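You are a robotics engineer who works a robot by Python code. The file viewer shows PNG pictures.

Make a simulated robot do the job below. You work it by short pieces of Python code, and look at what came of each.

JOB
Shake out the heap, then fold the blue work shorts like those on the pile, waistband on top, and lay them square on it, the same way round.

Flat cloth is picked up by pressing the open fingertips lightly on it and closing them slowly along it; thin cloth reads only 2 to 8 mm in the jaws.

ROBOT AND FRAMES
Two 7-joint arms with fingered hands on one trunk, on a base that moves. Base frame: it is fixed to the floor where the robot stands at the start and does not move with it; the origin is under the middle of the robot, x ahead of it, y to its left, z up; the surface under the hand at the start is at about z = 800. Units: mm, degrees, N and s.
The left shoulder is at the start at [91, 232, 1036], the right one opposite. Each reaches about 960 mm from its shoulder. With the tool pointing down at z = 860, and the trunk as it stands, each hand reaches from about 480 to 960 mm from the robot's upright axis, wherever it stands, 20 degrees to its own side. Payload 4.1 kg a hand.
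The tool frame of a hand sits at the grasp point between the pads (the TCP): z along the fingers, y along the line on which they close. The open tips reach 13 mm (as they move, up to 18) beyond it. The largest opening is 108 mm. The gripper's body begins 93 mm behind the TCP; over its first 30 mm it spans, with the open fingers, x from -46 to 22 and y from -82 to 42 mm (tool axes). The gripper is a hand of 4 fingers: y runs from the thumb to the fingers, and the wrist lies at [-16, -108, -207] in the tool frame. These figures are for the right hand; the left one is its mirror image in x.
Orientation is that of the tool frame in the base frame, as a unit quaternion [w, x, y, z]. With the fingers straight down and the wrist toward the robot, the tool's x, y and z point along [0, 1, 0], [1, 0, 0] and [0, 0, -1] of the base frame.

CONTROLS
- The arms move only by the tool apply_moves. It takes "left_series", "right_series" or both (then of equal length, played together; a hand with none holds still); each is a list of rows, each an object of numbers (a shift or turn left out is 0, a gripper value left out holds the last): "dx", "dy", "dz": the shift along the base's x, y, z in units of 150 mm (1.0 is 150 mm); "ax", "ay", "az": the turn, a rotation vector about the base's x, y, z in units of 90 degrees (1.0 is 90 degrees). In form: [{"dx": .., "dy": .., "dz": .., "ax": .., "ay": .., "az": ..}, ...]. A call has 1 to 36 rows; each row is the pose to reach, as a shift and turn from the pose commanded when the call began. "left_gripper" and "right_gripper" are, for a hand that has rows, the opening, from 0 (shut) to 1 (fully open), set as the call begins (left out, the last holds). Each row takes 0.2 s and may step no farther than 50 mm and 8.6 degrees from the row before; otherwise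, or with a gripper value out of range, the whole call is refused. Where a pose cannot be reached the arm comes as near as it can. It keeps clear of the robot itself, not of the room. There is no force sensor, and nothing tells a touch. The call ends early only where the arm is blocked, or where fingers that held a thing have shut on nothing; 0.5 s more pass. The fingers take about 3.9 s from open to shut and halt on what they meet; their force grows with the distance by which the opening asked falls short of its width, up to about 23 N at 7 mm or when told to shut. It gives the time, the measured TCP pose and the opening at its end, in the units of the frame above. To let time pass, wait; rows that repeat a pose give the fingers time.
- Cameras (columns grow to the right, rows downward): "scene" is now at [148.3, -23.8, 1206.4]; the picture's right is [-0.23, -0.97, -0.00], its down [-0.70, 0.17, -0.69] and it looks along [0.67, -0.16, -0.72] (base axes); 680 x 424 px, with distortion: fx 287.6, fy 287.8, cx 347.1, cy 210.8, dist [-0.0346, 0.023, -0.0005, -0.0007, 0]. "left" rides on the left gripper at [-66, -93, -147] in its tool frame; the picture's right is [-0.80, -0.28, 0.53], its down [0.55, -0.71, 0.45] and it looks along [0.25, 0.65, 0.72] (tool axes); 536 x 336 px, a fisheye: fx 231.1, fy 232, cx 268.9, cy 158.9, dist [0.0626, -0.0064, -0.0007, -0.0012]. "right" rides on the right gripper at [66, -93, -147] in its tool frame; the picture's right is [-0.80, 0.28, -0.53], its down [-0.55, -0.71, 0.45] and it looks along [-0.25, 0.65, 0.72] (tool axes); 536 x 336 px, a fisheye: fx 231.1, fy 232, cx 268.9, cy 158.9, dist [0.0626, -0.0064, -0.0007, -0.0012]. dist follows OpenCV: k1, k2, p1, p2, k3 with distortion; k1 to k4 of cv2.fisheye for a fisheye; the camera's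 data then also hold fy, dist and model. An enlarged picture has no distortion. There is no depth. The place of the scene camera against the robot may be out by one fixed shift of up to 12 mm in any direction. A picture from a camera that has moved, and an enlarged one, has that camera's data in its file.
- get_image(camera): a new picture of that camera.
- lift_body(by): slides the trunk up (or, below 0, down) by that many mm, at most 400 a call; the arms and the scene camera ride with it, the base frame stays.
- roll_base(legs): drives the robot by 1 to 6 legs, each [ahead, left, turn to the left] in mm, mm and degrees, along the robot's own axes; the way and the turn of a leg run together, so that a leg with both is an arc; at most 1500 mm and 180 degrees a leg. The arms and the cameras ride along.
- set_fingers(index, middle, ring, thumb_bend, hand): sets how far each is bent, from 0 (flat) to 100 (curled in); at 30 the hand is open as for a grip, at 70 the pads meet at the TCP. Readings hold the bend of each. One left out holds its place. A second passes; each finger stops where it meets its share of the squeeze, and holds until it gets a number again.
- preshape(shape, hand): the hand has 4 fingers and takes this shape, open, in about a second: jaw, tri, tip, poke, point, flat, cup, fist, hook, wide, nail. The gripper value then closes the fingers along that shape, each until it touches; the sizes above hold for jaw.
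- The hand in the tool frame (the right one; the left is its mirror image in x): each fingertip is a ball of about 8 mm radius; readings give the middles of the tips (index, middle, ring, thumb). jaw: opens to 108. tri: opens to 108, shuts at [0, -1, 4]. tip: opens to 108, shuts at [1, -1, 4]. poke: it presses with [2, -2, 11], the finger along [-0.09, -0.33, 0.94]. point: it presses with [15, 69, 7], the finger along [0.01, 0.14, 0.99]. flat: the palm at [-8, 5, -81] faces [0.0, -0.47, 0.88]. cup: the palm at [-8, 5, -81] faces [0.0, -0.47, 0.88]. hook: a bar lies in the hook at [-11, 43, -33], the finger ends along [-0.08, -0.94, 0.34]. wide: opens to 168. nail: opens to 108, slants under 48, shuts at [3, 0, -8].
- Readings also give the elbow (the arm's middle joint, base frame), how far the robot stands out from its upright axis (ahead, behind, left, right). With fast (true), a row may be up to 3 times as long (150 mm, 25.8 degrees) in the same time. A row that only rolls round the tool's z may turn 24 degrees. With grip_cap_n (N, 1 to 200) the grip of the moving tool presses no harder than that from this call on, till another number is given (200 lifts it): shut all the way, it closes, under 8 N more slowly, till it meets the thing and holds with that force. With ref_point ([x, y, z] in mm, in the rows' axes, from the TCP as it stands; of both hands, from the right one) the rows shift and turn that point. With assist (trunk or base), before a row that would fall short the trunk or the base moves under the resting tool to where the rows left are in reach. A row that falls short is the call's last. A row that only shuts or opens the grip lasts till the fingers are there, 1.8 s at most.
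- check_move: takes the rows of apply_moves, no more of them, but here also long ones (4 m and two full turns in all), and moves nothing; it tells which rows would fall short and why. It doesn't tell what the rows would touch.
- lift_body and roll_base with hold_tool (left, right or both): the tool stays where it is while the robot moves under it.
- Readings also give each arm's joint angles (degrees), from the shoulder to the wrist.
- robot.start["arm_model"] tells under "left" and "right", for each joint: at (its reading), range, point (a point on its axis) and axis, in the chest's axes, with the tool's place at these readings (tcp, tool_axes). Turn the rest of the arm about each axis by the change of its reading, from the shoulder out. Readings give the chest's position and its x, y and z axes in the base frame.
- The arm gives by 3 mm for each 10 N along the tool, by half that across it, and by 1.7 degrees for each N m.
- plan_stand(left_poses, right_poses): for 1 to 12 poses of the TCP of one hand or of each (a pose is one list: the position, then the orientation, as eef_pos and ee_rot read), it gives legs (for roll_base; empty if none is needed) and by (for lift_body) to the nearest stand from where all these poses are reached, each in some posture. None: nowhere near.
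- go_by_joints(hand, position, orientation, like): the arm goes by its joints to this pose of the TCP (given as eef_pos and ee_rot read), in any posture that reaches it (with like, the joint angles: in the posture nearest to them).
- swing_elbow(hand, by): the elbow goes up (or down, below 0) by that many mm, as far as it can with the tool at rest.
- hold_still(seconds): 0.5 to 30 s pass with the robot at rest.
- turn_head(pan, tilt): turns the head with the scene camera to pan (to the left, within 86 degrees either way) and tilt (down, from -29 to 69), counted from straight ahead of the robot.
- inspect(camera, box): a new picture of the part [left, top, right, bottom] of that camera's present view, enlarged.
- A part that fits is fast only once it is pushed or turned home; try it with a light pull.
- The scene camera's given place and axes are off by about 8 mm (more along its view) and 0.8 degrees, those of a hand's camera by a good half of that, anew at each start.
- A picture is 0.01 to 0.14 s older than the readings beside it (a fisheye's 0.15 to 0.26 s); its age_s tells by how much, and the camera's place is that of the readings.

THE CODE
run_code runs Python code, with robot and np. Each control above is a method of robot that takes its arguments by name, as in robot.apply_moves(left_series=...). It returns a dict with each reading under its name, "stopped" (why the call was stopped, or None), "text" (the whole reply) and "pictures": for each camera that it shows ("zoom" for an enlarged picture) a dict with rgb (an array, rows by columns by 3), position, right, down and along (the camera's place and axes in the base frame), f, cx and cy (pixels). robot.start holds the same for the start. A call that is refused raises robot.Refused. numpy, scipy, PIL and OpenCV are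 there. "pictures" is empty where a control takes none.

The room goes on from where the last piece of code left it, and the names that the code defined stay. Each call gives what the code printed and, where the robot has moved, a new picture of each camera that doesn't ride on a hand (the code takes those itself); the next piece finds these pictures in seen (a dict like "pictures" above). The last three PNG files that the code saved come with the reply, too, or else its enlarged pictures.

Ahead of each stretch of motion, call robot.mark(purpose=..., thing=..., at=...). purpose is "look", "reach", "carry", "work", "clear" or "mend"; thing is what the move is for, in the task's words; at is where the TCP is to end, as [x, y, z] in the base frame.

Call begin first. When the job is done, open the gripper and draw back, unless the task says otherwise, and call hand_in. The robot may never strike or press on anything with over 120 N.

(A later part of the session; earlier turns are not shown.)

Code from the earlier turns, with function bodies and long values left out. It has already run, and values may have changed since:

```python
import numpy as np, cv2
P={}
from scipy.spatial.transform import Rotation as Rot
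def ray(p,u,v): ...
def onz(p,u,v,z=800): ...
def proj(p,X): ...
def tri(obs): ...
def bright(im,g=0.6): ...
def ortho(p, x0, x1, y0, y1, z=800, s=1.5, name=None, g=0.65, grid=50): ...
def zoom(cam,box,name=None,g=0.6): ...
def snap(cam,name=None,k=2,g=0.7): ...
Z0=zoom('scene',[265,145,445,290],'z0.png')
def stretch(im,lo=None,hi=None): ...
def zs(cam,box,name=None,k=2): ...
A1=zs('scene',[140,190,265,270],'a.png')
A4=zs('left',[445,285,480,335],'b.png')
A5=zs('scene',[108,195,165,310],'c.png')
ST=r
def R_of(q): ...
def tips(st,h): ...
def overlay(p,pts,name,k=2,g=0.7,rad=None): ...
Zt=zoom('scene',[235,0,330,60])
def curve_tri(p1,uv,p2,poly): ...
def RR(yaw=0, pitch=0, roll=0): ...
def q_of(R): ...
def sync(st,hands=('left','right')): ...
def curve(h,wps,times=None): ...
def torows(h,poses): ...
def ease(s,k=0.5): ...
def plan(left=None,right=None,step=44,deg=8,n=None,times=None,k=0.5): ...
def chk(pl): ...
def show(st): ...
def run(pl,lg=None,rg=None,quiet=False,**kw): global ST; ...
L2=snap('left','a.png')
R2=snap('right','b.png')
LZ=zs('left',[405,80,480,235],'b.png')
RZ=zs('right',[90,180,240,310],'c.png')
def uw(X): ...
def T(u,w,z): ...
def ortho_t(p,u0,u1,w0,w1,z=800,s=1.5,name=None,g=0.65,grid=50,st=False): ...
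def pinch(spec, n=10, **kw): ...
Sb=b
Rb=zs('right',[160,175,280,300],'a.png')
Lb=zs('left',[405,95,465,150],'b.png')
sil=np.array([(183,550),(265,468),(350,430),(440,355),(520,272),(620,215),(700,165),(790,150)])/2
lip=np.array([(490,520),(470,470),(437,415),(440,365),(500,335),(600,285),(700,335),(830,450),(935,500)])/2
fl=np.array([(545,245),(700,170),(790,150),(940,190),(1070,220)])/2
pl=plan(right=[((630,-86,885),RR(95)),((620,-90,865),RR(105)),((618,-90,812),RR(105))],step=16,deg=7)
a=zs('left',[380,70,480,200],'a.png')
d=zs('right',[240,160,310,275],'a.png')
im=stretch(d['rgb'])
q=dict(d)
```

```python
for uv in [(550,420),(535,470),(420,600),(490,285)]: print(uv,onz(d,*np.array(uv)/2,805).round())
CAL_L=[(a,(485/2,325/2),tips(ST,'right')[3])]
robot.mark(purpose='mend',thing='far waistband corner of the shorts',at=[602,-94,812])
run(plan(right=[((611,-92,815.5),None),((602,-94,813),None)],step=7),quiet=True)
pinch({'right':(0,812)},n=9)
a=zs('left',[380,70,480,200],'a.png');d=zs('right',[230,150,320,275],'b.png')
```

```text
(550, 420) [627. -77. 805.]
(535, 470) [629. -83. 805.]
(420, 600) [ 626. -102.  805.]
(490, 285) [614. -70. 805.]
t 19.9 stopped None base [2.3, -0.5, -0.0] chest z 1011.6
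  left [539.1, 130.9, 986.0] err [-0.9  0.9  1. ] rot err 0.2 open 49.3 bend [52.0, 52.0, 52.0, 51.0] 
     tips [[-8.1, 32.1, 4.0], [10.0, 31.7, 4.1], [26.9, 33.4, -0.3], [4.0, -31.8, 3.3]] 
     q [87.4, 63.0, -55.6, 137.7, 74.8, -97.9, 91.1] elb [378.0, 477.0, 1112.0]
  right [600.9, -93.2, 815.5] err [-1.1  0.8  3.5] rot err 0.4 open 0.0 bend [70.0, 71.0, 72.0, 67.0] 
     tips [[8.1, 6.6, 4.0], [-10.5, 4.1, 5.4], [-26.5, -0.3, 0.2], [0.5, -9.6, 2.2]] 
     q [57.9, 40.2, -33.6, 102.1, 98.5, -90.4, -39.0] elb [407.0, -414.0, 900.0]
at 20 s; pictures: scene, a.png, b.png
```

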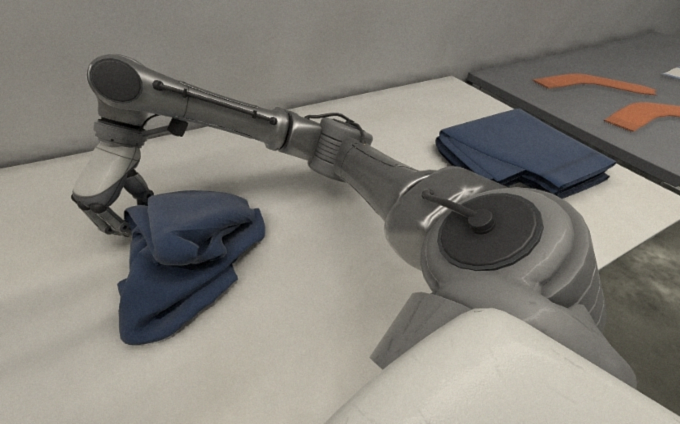

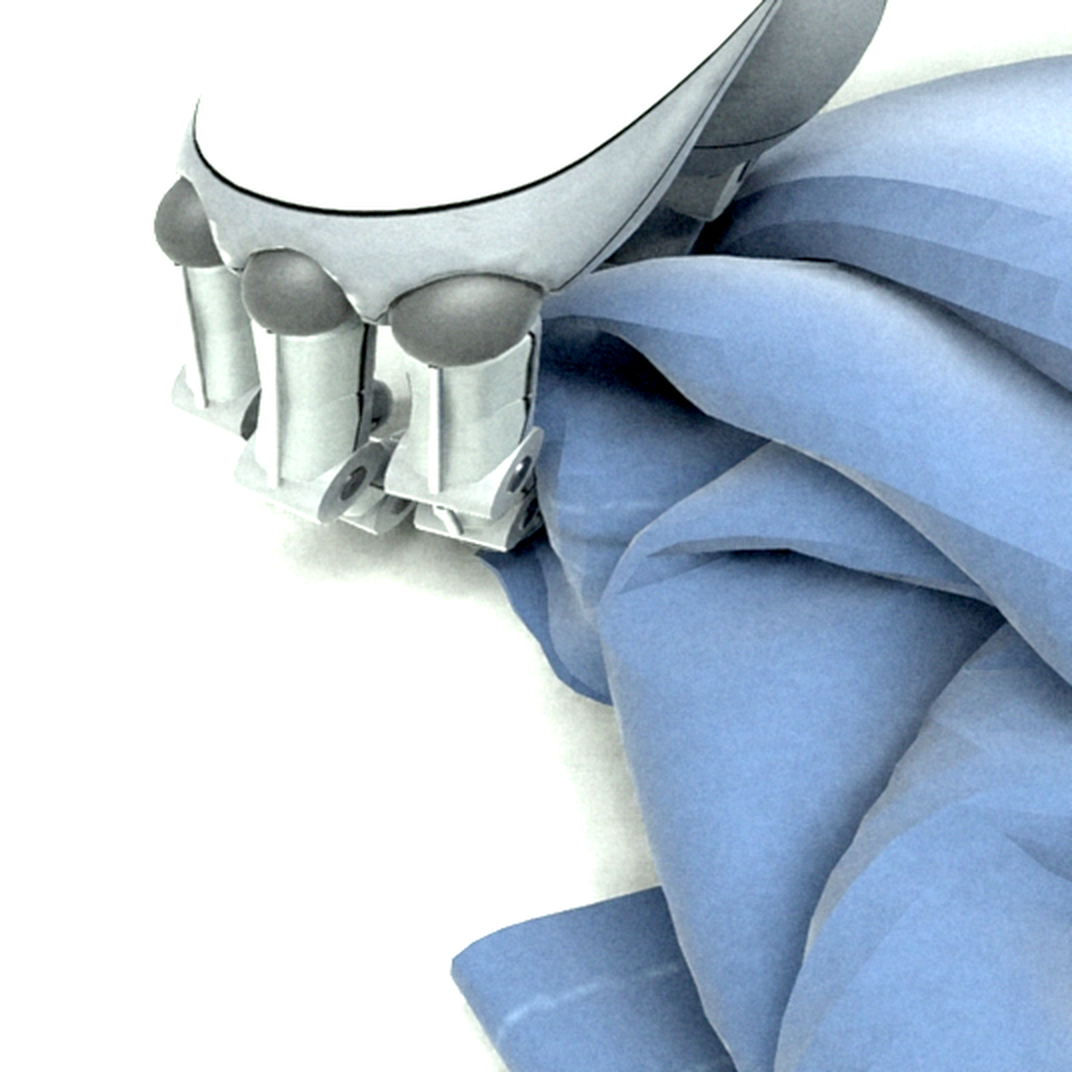

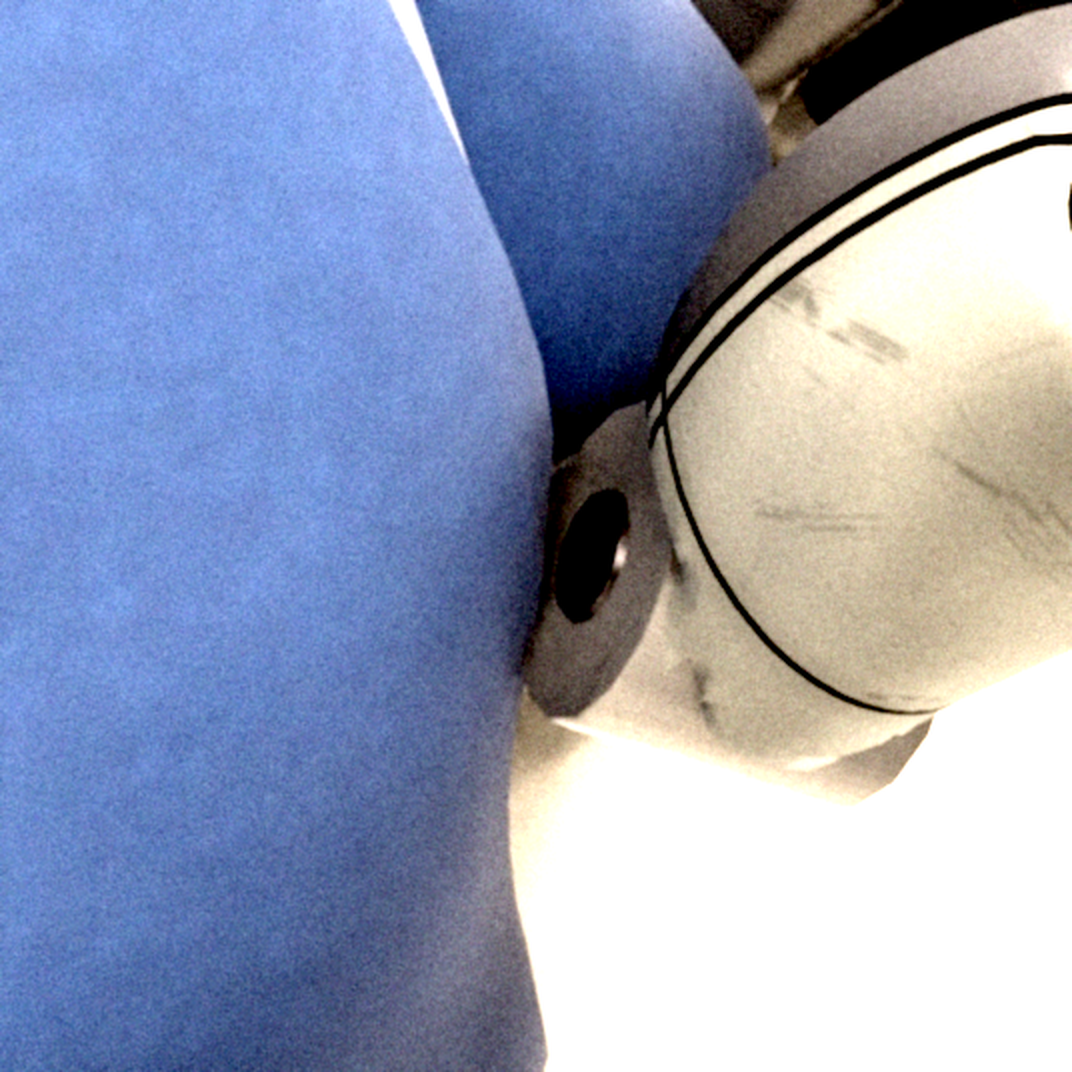

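```python
robot.mark(purpose='carry',thing='far waistband corner of the shorts',at=[635,-110,910])
run(plan(right=[((615,-94,845),RR(102)),((635,-110,910),RR(90))],step=16))
a=zs('left',[350,30,510,270],'a.png');c=snap('right','c.png');b=zs('scene',[60,130,270,300],'b.png')
```

```text
t 22.2 stopped None base [2.3, -0.5, -0.0] chest z 1011.5
  left [539.2, 130.9, 985.9] err [-0.8  0.9  0.9] rot err 0.2 open 49.3 bend [52.0, 52.0, 52.0, 51.0] 
     tips [[-8.1, 32.1, 4.0], [10.0, 31.7, 4.1], [26.9, 33.4, -0.3], [4.0, -31.8, 3.3]] 
     q [87.4, 63.0, -55.6, 137.7, 74.8, -97.9, 91.1] elb [378.0, 477.0, 1112.0]
  right [634.0, -109.2, 912.0] err [-1.   0.8  2. ] rot err 0.4 open 0.0 bend [71.0, 69.0, 72.0, 69.0] 
     tips [[12.3, 2.2, 3.4], [-7.5, 4.8, 6.6], [-26.5, -0.3, 0.2], [1.0, -9.3, 3.6]] 
     q [65.8, 43.4, -30.0, 99.3, 98.6, -91.1, -24.8] elb [421.0, -418.0, 956.0]
at 22 s; pictures: scene, a.png, c.png, b.png
```

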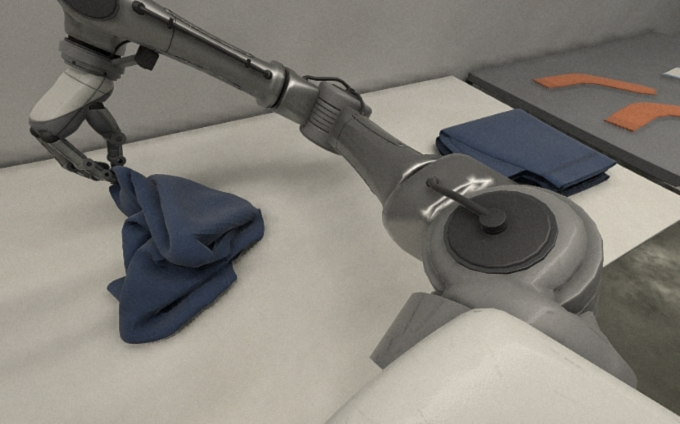

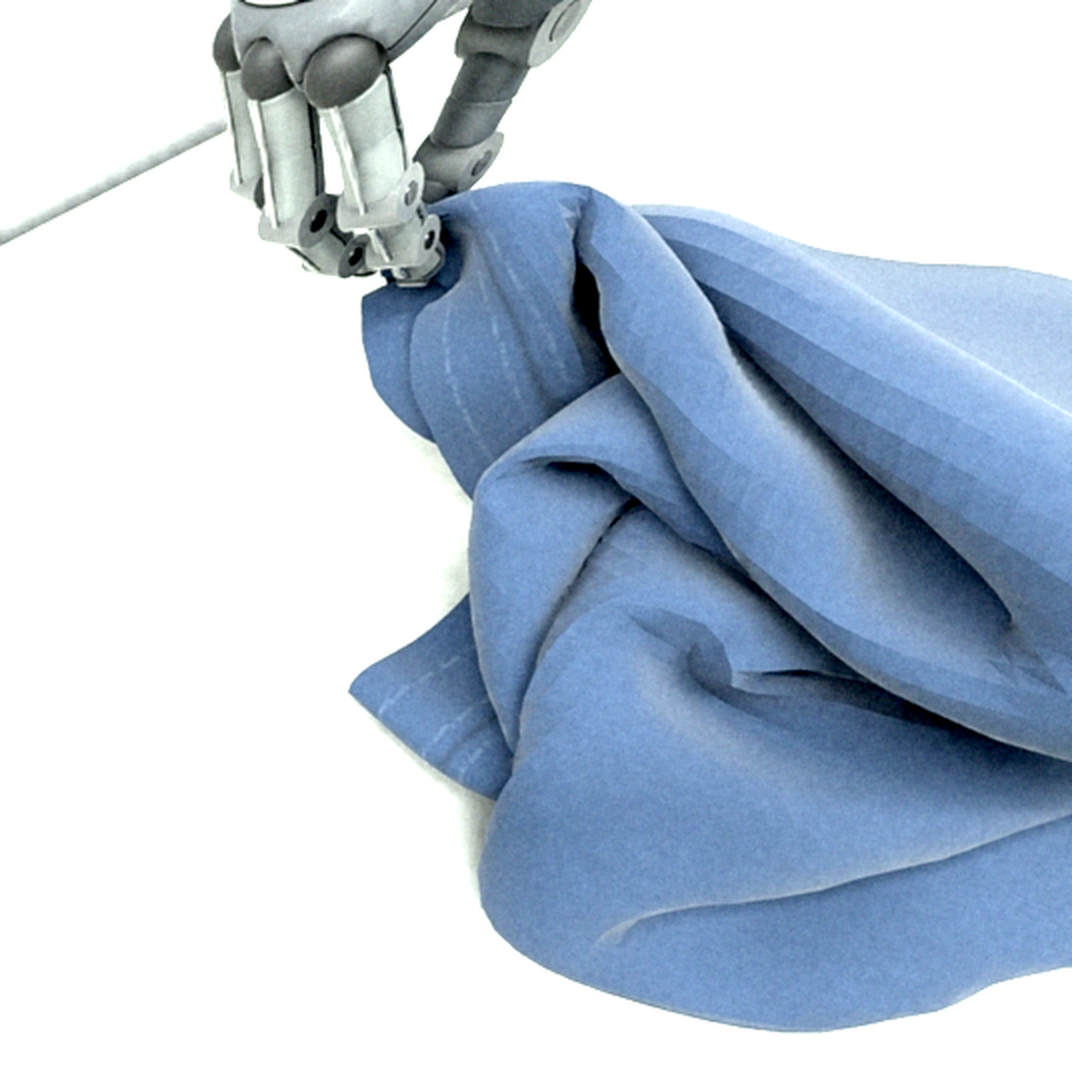

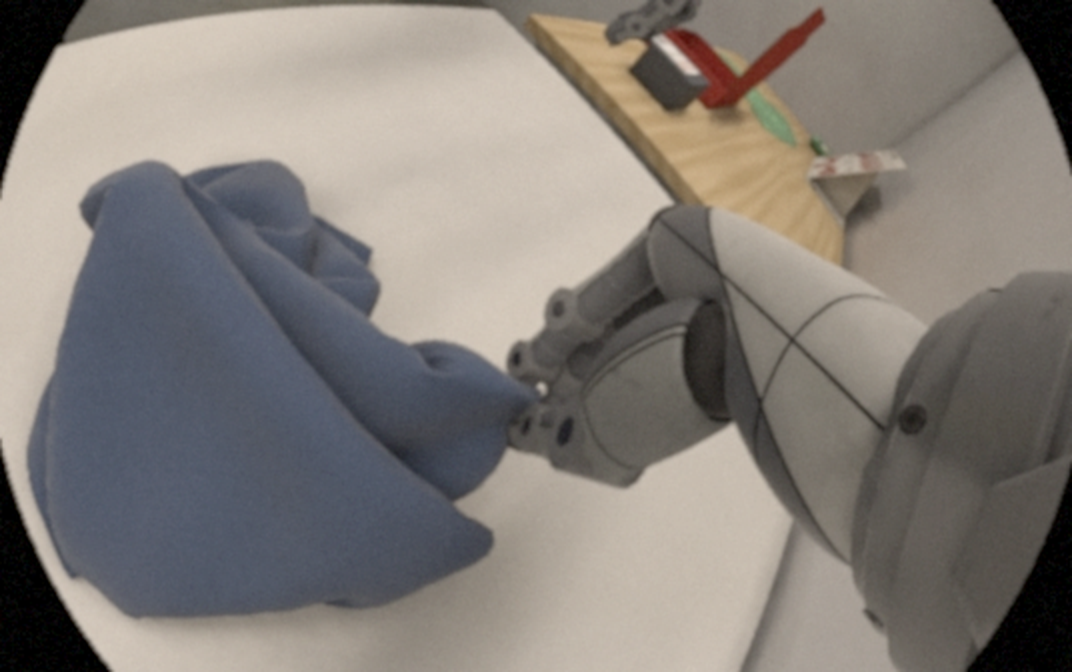

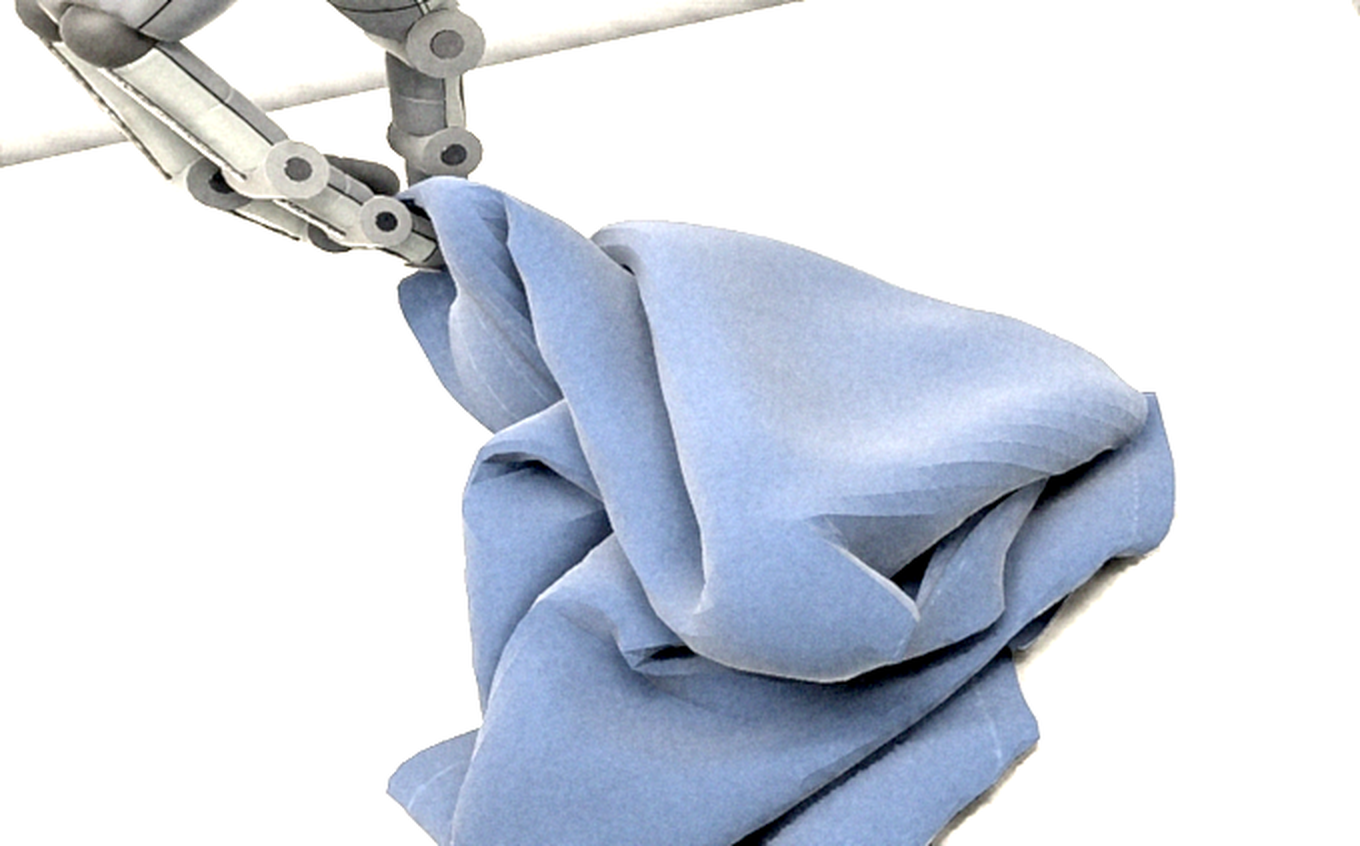

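```python
c1=zoom('left',[225,135,305,260]);overlay(c1,tips(ST,'left'),'a.png',rad=8)
c2=zoom('right',[295,0,355,30]);overlay(c2,tips(ST,'left'),'b.png',rad=8)
print(proj(c1,tips(ST,'left'))*2,proj(c2,tips(ST,'left'))*2)
q=dict(LZ);q['rgb']=stretch(LZ['rgb'])
```

```text
[[578.33064507 304.75176293]
 [449.20477165 395.3104525 ]
 [304.61325117 447.9426467 ]
 [671.91492513 916.74403315]] [[ 238.69188468  535.56550032]
 [ 267.7306457   483.19280824]
 [ 345.65235453  404.84574176]
 [-339.46991877  -99.95484912]]
at 22 s; pictures: a.png, b.png
```

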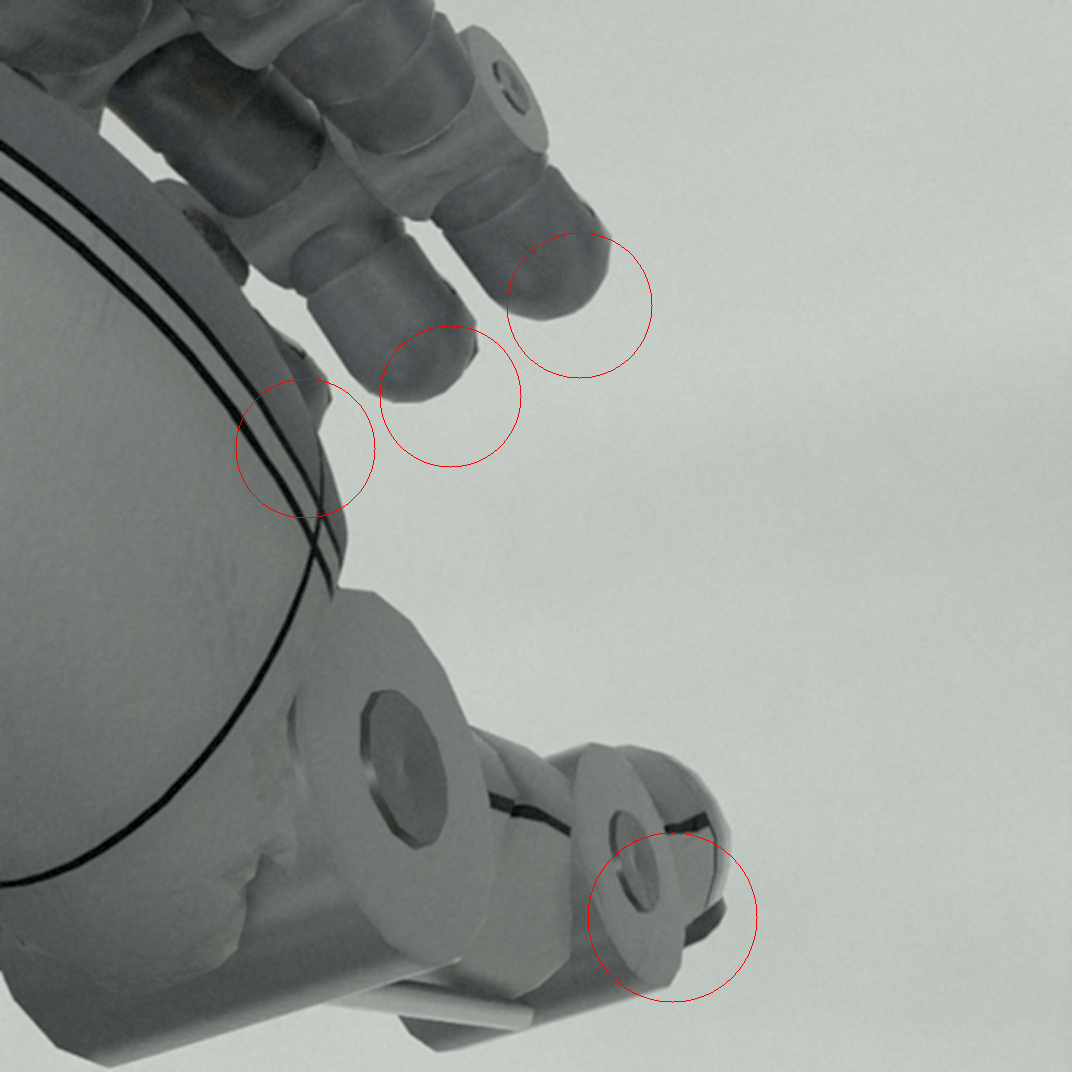

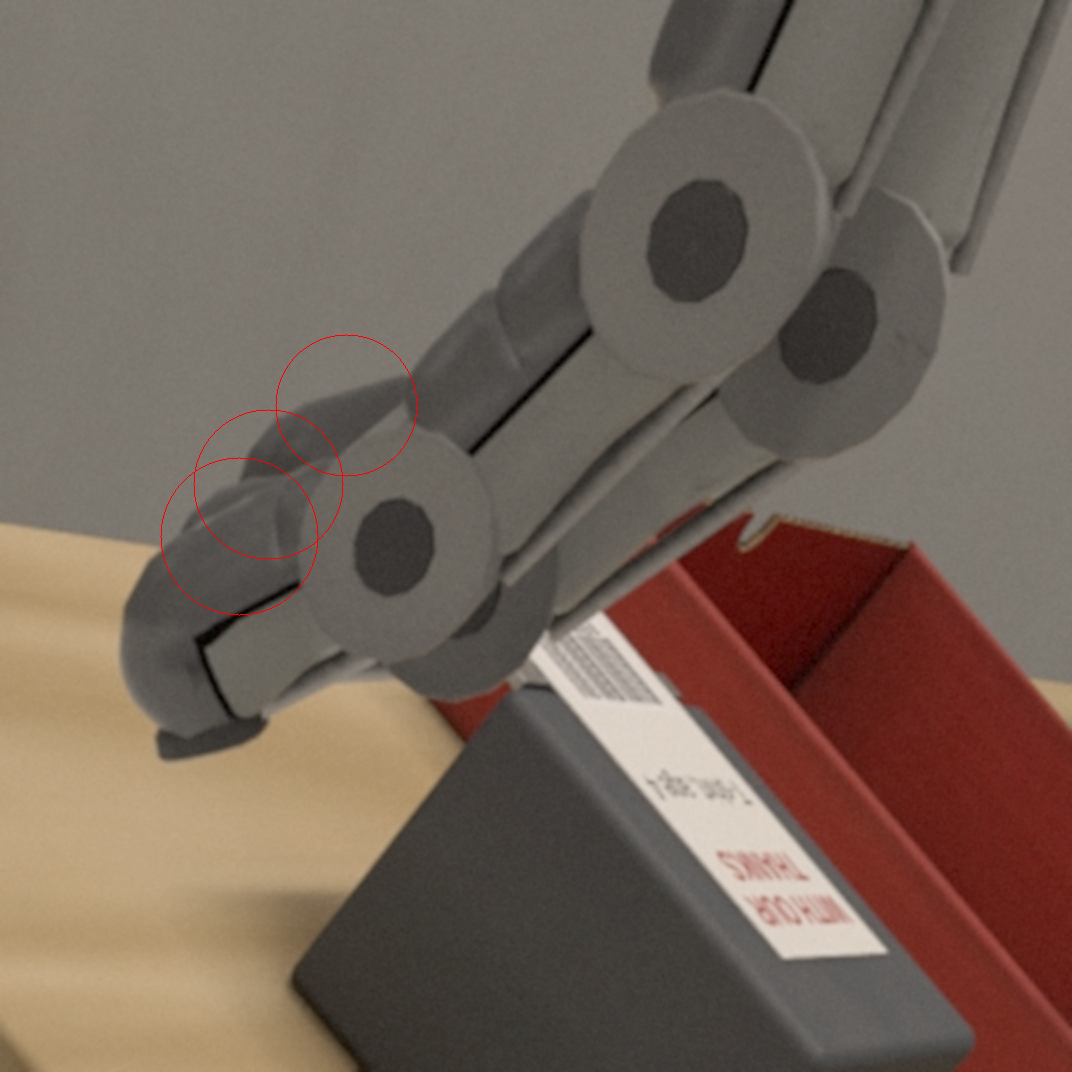

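```python
from scipy.optimize import least_squares
print(np.allclose(LZ['along'],L2['along'],atol=2e-3),np.allclose(RZ['along'],R2['along'],atol=2e-3))
COR={'left':np.zeros(6),'right':np.zeros(6),'scene':np.zeros(9)}
def fix(p,cam,c=None):
    c=COR[cam] if c is None else c
    M=np.array([p['right'],p['down'],p['along']]).T
    q=dict(p);q['position']=np.array(p['position'])+M@c[:3]+(c[6:9] if cam=='scene' else 0)
    M2=M@Rot.from_rotvec(np.radians(c[3:6])).as_matrix()
    q['right'],q['down'],q['along']=M2.T;return q
s0=robot.start
def tp(pos,R,t): return np.array(pos)+R.apply(t)
tl=tips(ST,'left');tr0=tips(s0,'right')
KN=[('left',c1,(540/2,248/2),tl[0],1),('left',c1,(407/2,332/2),tl[1],1),('left',c1,(646/2,830/2),tl[3],1.3),
 ('left',CAL_L[0][0],CAL_L[0][1],CAL_L[0][2],3),('left',LZ,(252/2,40/2),tp([638.7,-43.8,906.9],RR(65),[-2.6,-31.2,2.7]),1.5),
 ('right',c2,(205/2,648/2),tl[0],1.5),
 ('right',P['right'],(555.5/2-.25,301/2-.25),tr0[0],1.2),('right',P['right'],(585/2-.25,321/2-.25),tr0[1],1.2),('right',P['right'],(501/2-.25,564/2-.25),tr0[3],1.5),
 ('right',R2,(537/2-.25,349/2-.25),tp([638.7,-43.8,906.9],RR(65),[8.2,30.9,5.1]),1.2),('right',R2,(569/2-.25,370/2-.25),tp([638.7,-43.8,906.9],RR(65),[-9.9,30.7,4.3]),1.2),
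 ('scene',Zt,(282/2,483/2),tr0[0],1.2),('scene',Zt,(392/2,457/2),tr0[1],1.2),('scene',Zt,(489/2,392/2),tr0[2],1.2),('scene',Zt,(1040/2,652/2),tr0[3],1.5)]
FT=[([('left',A4,(185/2,232/2)),('scene',A5,(529/2,660/2)),('left',LZ,(398/2,736/2)),('right',RZ,(396/2,173/2)),('scene',Z0,(162,211))],None,1),
 ([('scene',P['scene'],(200,98.5)),('left',P['left'],(503/2,279/2)),('left',L2,(456/2,160/2))],800,5),
 ([('right',Rb,(925/2,810/2)),('left',Lb,(490/2,190/2))],None,3),
 ([('scene',Z0,(534,184)),('right',P['right'],(176/2,460/2)),('scene',A1,(1270/2,190/2))],None,2)]
def perp(p,uv,X):
    d=ray(p,*uv);v=X-p['position'];return v-(v@d)*d
def solve():
    X0=[tri([(p,*uv) for _,p,uv in o])[0] for o,_,_ in FT]
    def res(x):
        C={'left':x[:6],'right':x[6:12],'scene':x[12:21]};r=[]
        for k in ('left','right'): r+=list(C[k][:3]/4)+list(C[k][3:]/0.5)
        r+=list(C['scene'][:3]/6)+list(C['scene'][3:6]/0.7)+list(C['scene'][6:]/5)
        for cam,p,uv,X,s in KN: r+=list(perp(fix(p,cam,C[cam]),uv,X)/s)
        for i,(o,z,s) in enumerate(FT):
            X=x[21+3*i:24+3*i]
            for cam,p,uv in o: r+=list(perp(fix(p,cam,C[cam]),uv,X)/s)
            if z: r.append((X[2]-z)/2)
        return np.array(r)
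    s=least_squares(res,np.r_[np.zeros(21),np.ravel(X0)],loss='soft_l1');x=s.x
    COR.update(left=x[:6],right=x[6:12],scene=x[12:21])
    for k in COR: print(k,COR[k].round(2))
    print([round(float(np.linalg.norm(perp(fix(p,c),uv,X))),1) for c,p,uv,X,_ in KN])
    for i,(o,z,_) in enumerate(FT): print(x[21+3*i:24+3*i].round(1),[round(float(np.linalg.norm(perp(fix(p,c),uv,x[21+3*i:24+3*i]))),1) for c,p,uv in o])
solve()
```

```text
True True
left [ 3.29  5.65 -0.33 -0.22  0.23 -0.25]
right [ 0.3  -0.05 -7.2   0.31  0.    0.19]
scene [ 1.39  3.99 -4.78  0.26  0.77 -0.5   0.99 -0.99  0.26]
[0.3, 0.7, 2.2, 4.1, 1.7, 1.8, 0.6, 1.0, 2.2, 0.5, 0.3, 0.6, 0.6, 1.0, 1.7]
[518.5 -19.6 810.4] [0.1, 0.3, 0.8, 0.5, 0.4]
[1107.3  212.3  800. ] [3.5, 0.6, 3.6]
[ 655.3 -136.4  799.2] [3.2, 3.2]
[ 489.5 -264.6  809.1] [0.3, 0.6, 0.5]
at 22 s; pictures: none, as the robot has not moved
```

```python
_zs,_snap,_zoom=zs,snap,zoom
def zs(cam,*a,**k): return fix(_zs(cam,*a,**k),cam)
def snap(cam,*a,**k): return fix(_snap(cam,*a,**k),cam)
def zoom(cam,*a,**k): return fix(_zoom(cam,*a,**k),cam)
def around(cam,X,r,name=None,k=2):
    p=snap(cam);X=np.array(X,float)
    pts=[X+r*np.array(d) for d in [(1,0,0),(-1,0,0),(0,1,0),(0,-1,0),(0,0,1),(0,0,-1)]]
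    uv=proj(p,pts);H,W=p['rgb'].shape[:2]
    box=[max(0,uv[:,0].min()),max(0,uv[:,1].min()),min(W,uv[:,0].max()),min(H,uv[:,1].max())]
    return zs(cam,box,name,k)
robot.mark(purpose='carry',thing='far waistband corner of the shorts',at=[610,-215,1020])
run(plan(right=[((610,-215,1020),RR(65))],step=25))
a=around('left',(520,-60,840),130,'a.png');b=around('scene',(530,-100,880),170,'b.png');c=snap('right','c.png')
```

```text
t 24.4 stopped None base [2.3, -0.5, -0.0] chest z 1011.6
  left [539.3, 130.4, 985.9] err [-0.7  0.4  0.9] rot err 0.1 open 49.3 bend [52.0, 52.0, 52.0, 51.0] 
     tips [[-8.1, 32.1, 4.0], [10.0, 31.7, 4.1], [26.9, 33.4, -0.3], [4.0, -31.8, 3.3]] 
     q [87.4, 63.0, -55.6, 137.6, 74.8, -97.9, 91.1] elb [378.0, 477.0, 1112.0]
  right [609.0, -214.4, 1021.9] err [-1.   0.6  1.9] rot err 0.2 open 0.0 bend [71.0, 69.0, 72.0, 69.0] 
     tips [[12.3, 2.2, 3.4], [-7.5, 4.8, 6.6], [-26.5, -0.3, 0.2], [1.0, -9.3, 3.6]] 
     q [67.5, 59.1, -21.6, 107.1, 100.6, -93.0, -2.1] elb [372.0, -496.0, 1017.0]
at 25 s; pictures: scene, a.png, b.png, c.png
```

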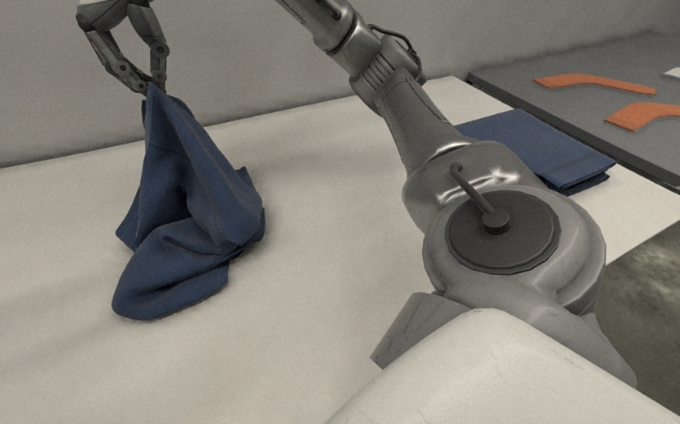

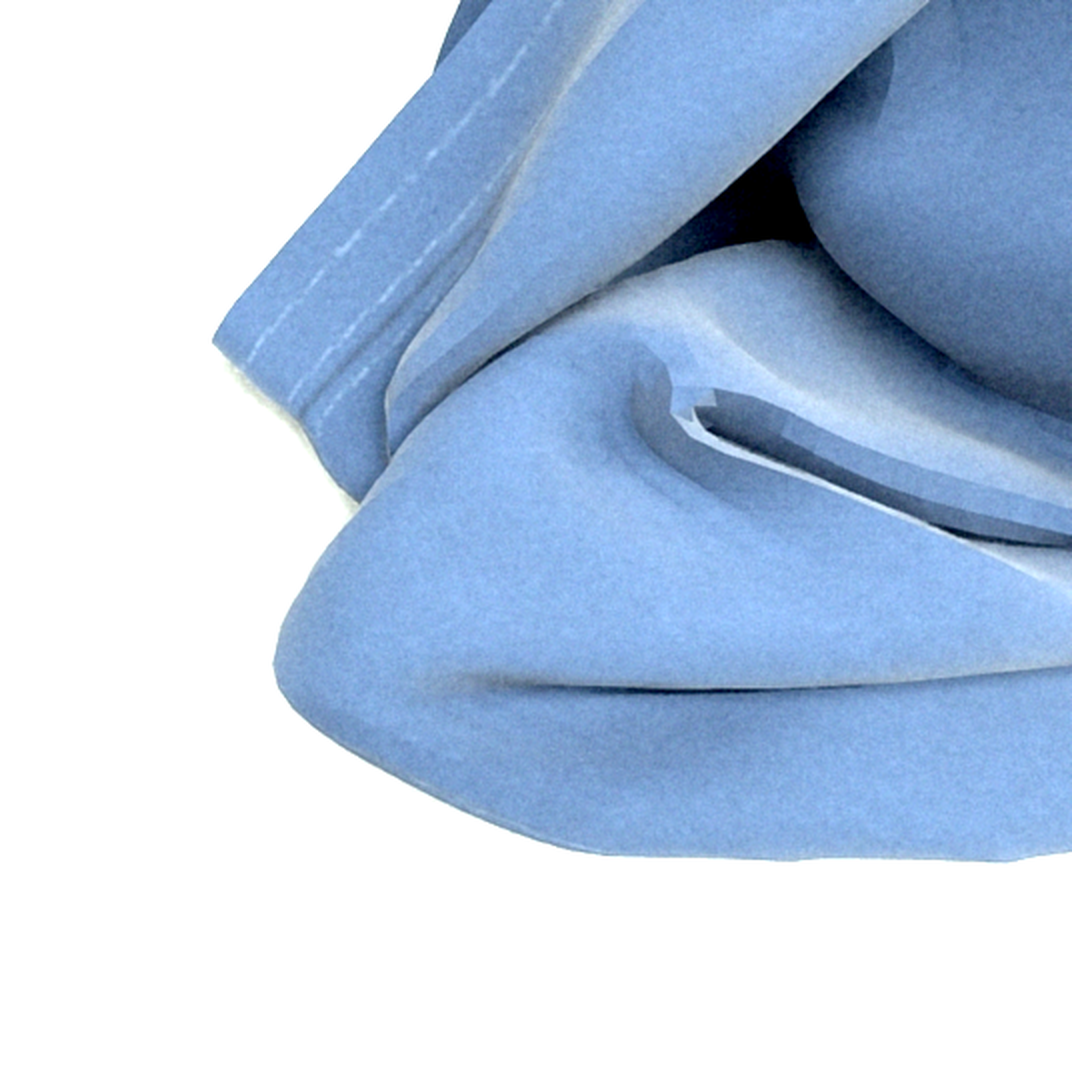

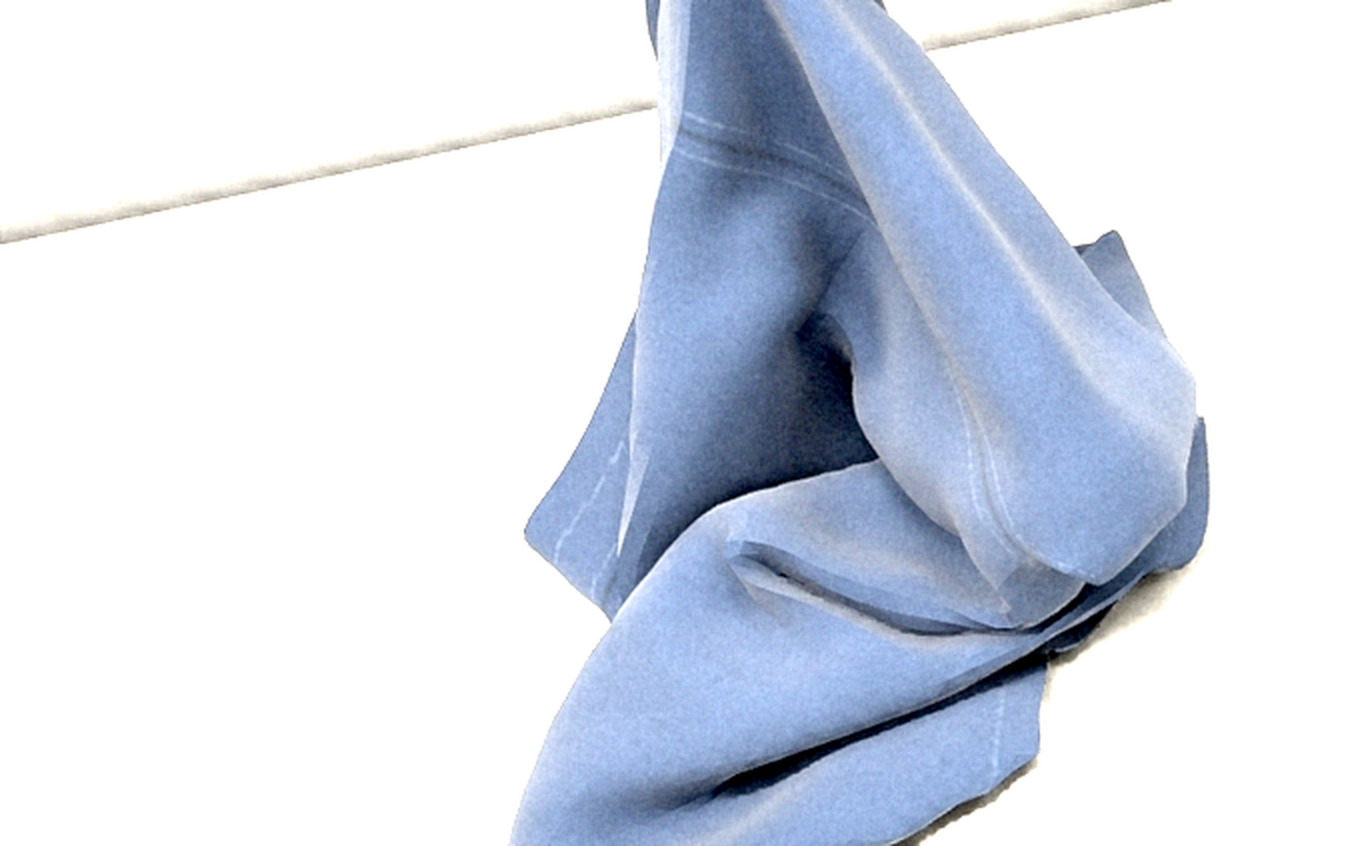

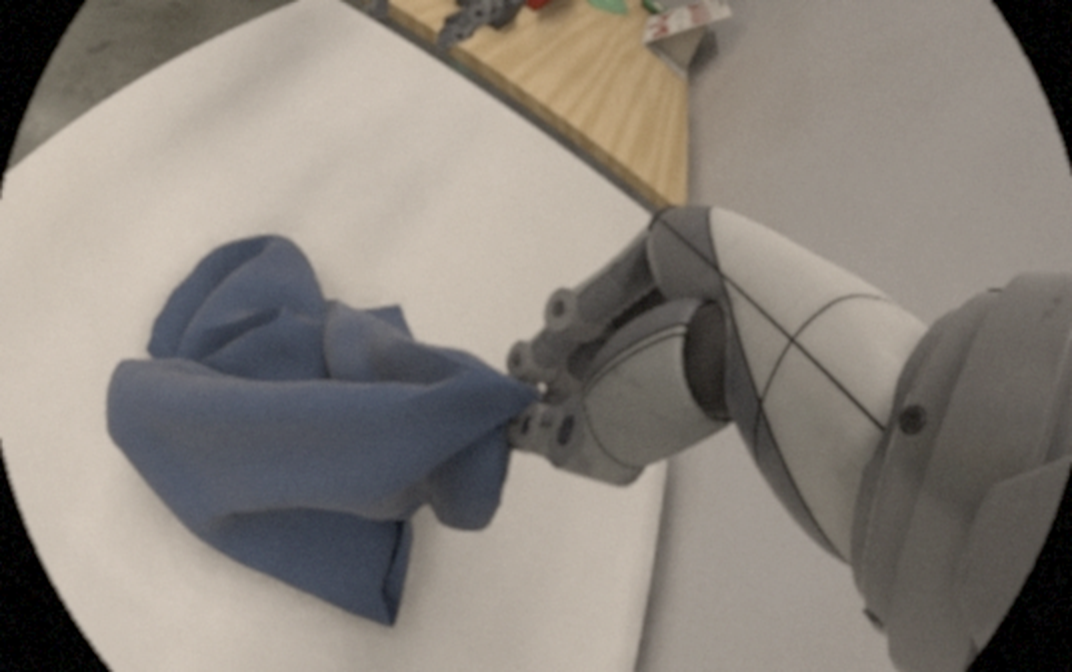

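```python
H=lambda *uv: np.array(uv)/2
print('N',tri([(a,*H(213,341)),(b,*H(525,535)),(c,400/2-.25,306/2-.25)]),tri([(a,*H(213,341)),(b,*H(525,535))]))
print('st1',tri([(a,*H(248,362)),(b,*H(555,562))]))
print('st2',tri([(a,*H(290,402)),(b,*H(592,595))]))
top=np.array([(213,341),(235,305),(330,190),(432,75),(490,0)])/2
for uv in [(545,500),(580,440),(610,380),(636,315)]: print('top',curve_tri(b,H(*uv),a,top))
bul=np.array([(388,450),(385,400),(410,345),(480,250),(550,120),(620,0)])/2
for uv in [(615,590),(622,540),(632,440),(640,310)]: print('bulge',curve_tri(b,H(*uv),a,bul))
a2=zs('left',[385,0,520,200],'a.png')
c2=zs('right',[150,125,270,275],'c.png')
```

```text
N (array([599.3, -59.2, 830. ]), array([2.6, 1.3, 1.5])) (array([596.2, -58.6, 832.5]), array([1.6, 1.6]))
st1 (array([584.3, -61.5, 826.3]), array([0., 0.]))
st2 (array([567.5, -63.4, 818.6]), array([0.4, 0.4]))
top (array([600.4, -71.5, 840.1]), array([0.1, 0.1]))
top (array([603.6, -91.9, 853.7]), array([0., 0.]))
top (array([ 604.9, -111.1,  870.1]), array([0.2, 0.2]))
top (array([ 604.2, -129.7,  889.7]), array([0.1, 0.1]))
bulge (array([541.7, -69.9, 837.5]), array([0.2, 0.2]))
bulge (array([550.5, -81.2, 847.9]), array([0., 0.]))
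bulge (array([ 556.3, -101.9,  878.1]), array([0.2, 0.2]))
bulge (array([ 568.2, -127.3,  914.3]), array([0.3, 0.3]))
at 25 s; pictures: a.png, c.png
```

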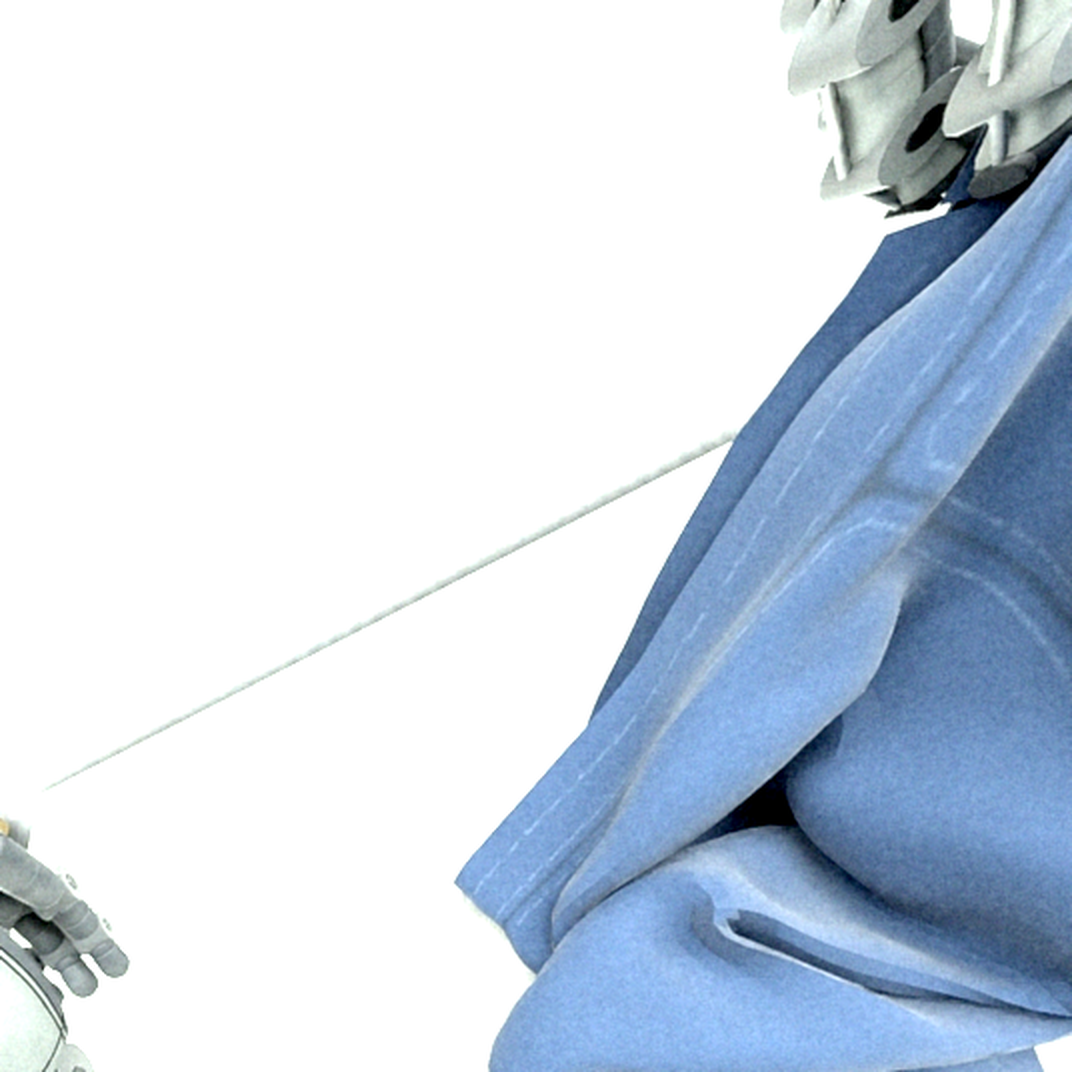

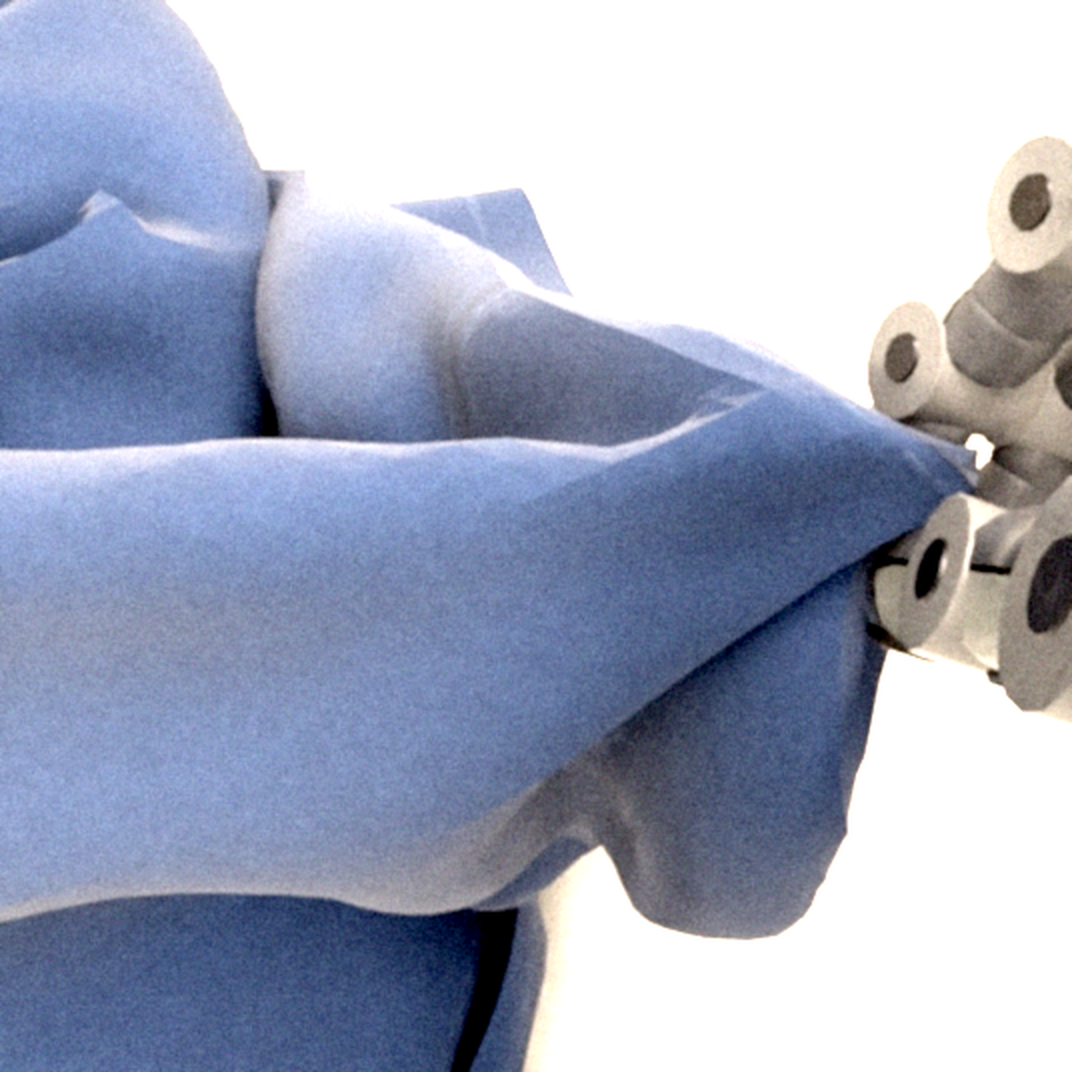

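```python
RL=RR(-22,-15,-20)
yt=RL.apply([0,1,0]);print(yt,RL.apply([1,0,0]))
TIPL=np.array([[-8.1,27,4.0],[10,27,4.1],[26.9,27,-0.3],[3,-27,3.3]])
G=np.array([567,-77,839])-RL.apply(TIPL[3]);print(G,(G+RL.apply(TIPL)).round())
robot.mark(purpose='reach',thing='second waistband corner of the shorts',at=G.round().tolist())
pl=plan(left=[((585,25,875),RR(-16,-11,-15)),(G+[6,45,6],RL),(G,RL)],step=24)
chk(pl)
run(pl,lg=0.36)
a=around('left',(585,-80,835),70,'a.png');b=around('scene',(585,-80,860),90,'b.png');c=around('right',(585,-80,860),80,'c.png')
```

```text
[ 0.86243016 -0.44391773 -0.24321035] [ 0.35201505  0.87126783 -0.34202014]
[590.42987863 -90.90871136 836.45470319] [[ 609. -111.  829.]
 [ 616.  -95.  823.]
 [ 623.  -79.  821.]
 [ 567.  -77.  839.]]
15 rows: every row is in reach
left fingertips at the last pose, as now bent (base frame): [[612.0, -112.0, 829.0], [619.0, -96.0, 822.0], [628.0, -81.0, 820.0], [562.0, -74.0, 841.0]]
t 29.7 stopped None base [2.3, -0.5, -0.0] chest z 1011.3
  left [589.5, -90.3, 836.9] err [-0.9  0.6  0.4] rot err 0.3 open 40.0 bend [56.0, 56.0, 55.0, 55.0] 
     tips [[-7.5, 27.3, 3.2], [10.7, 26.3, 3.2], [27.2, 28.4, 0.4], [1.6, -27.0, 2.6]] 
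     q [76.6, 33.8, -62.0, 107.7, 72.6, -72.4, 69.8] elb [459.0, 335.0, 983.0]
  right [609.2, -214.7, 1021.4] err [-0.8  0.3  1.4] rot err 0.2 open 0.0 bend [71.0, 68.0, 72.0, 70.0] 
     tips [[12.3, 2.2, 3.4], [-7.5, 4.8, 6.6], [-26.5, -0.3, 0.2], [1.0, -9.3, 3.6]] 
     q [67.4, 59.2, -21.5, 107.3, 100.5, -92.9, -1.9] elb [371.0, -497.0, 1016.0]
at 30 s; pictures: scene, a.png, b.png, c.png
```

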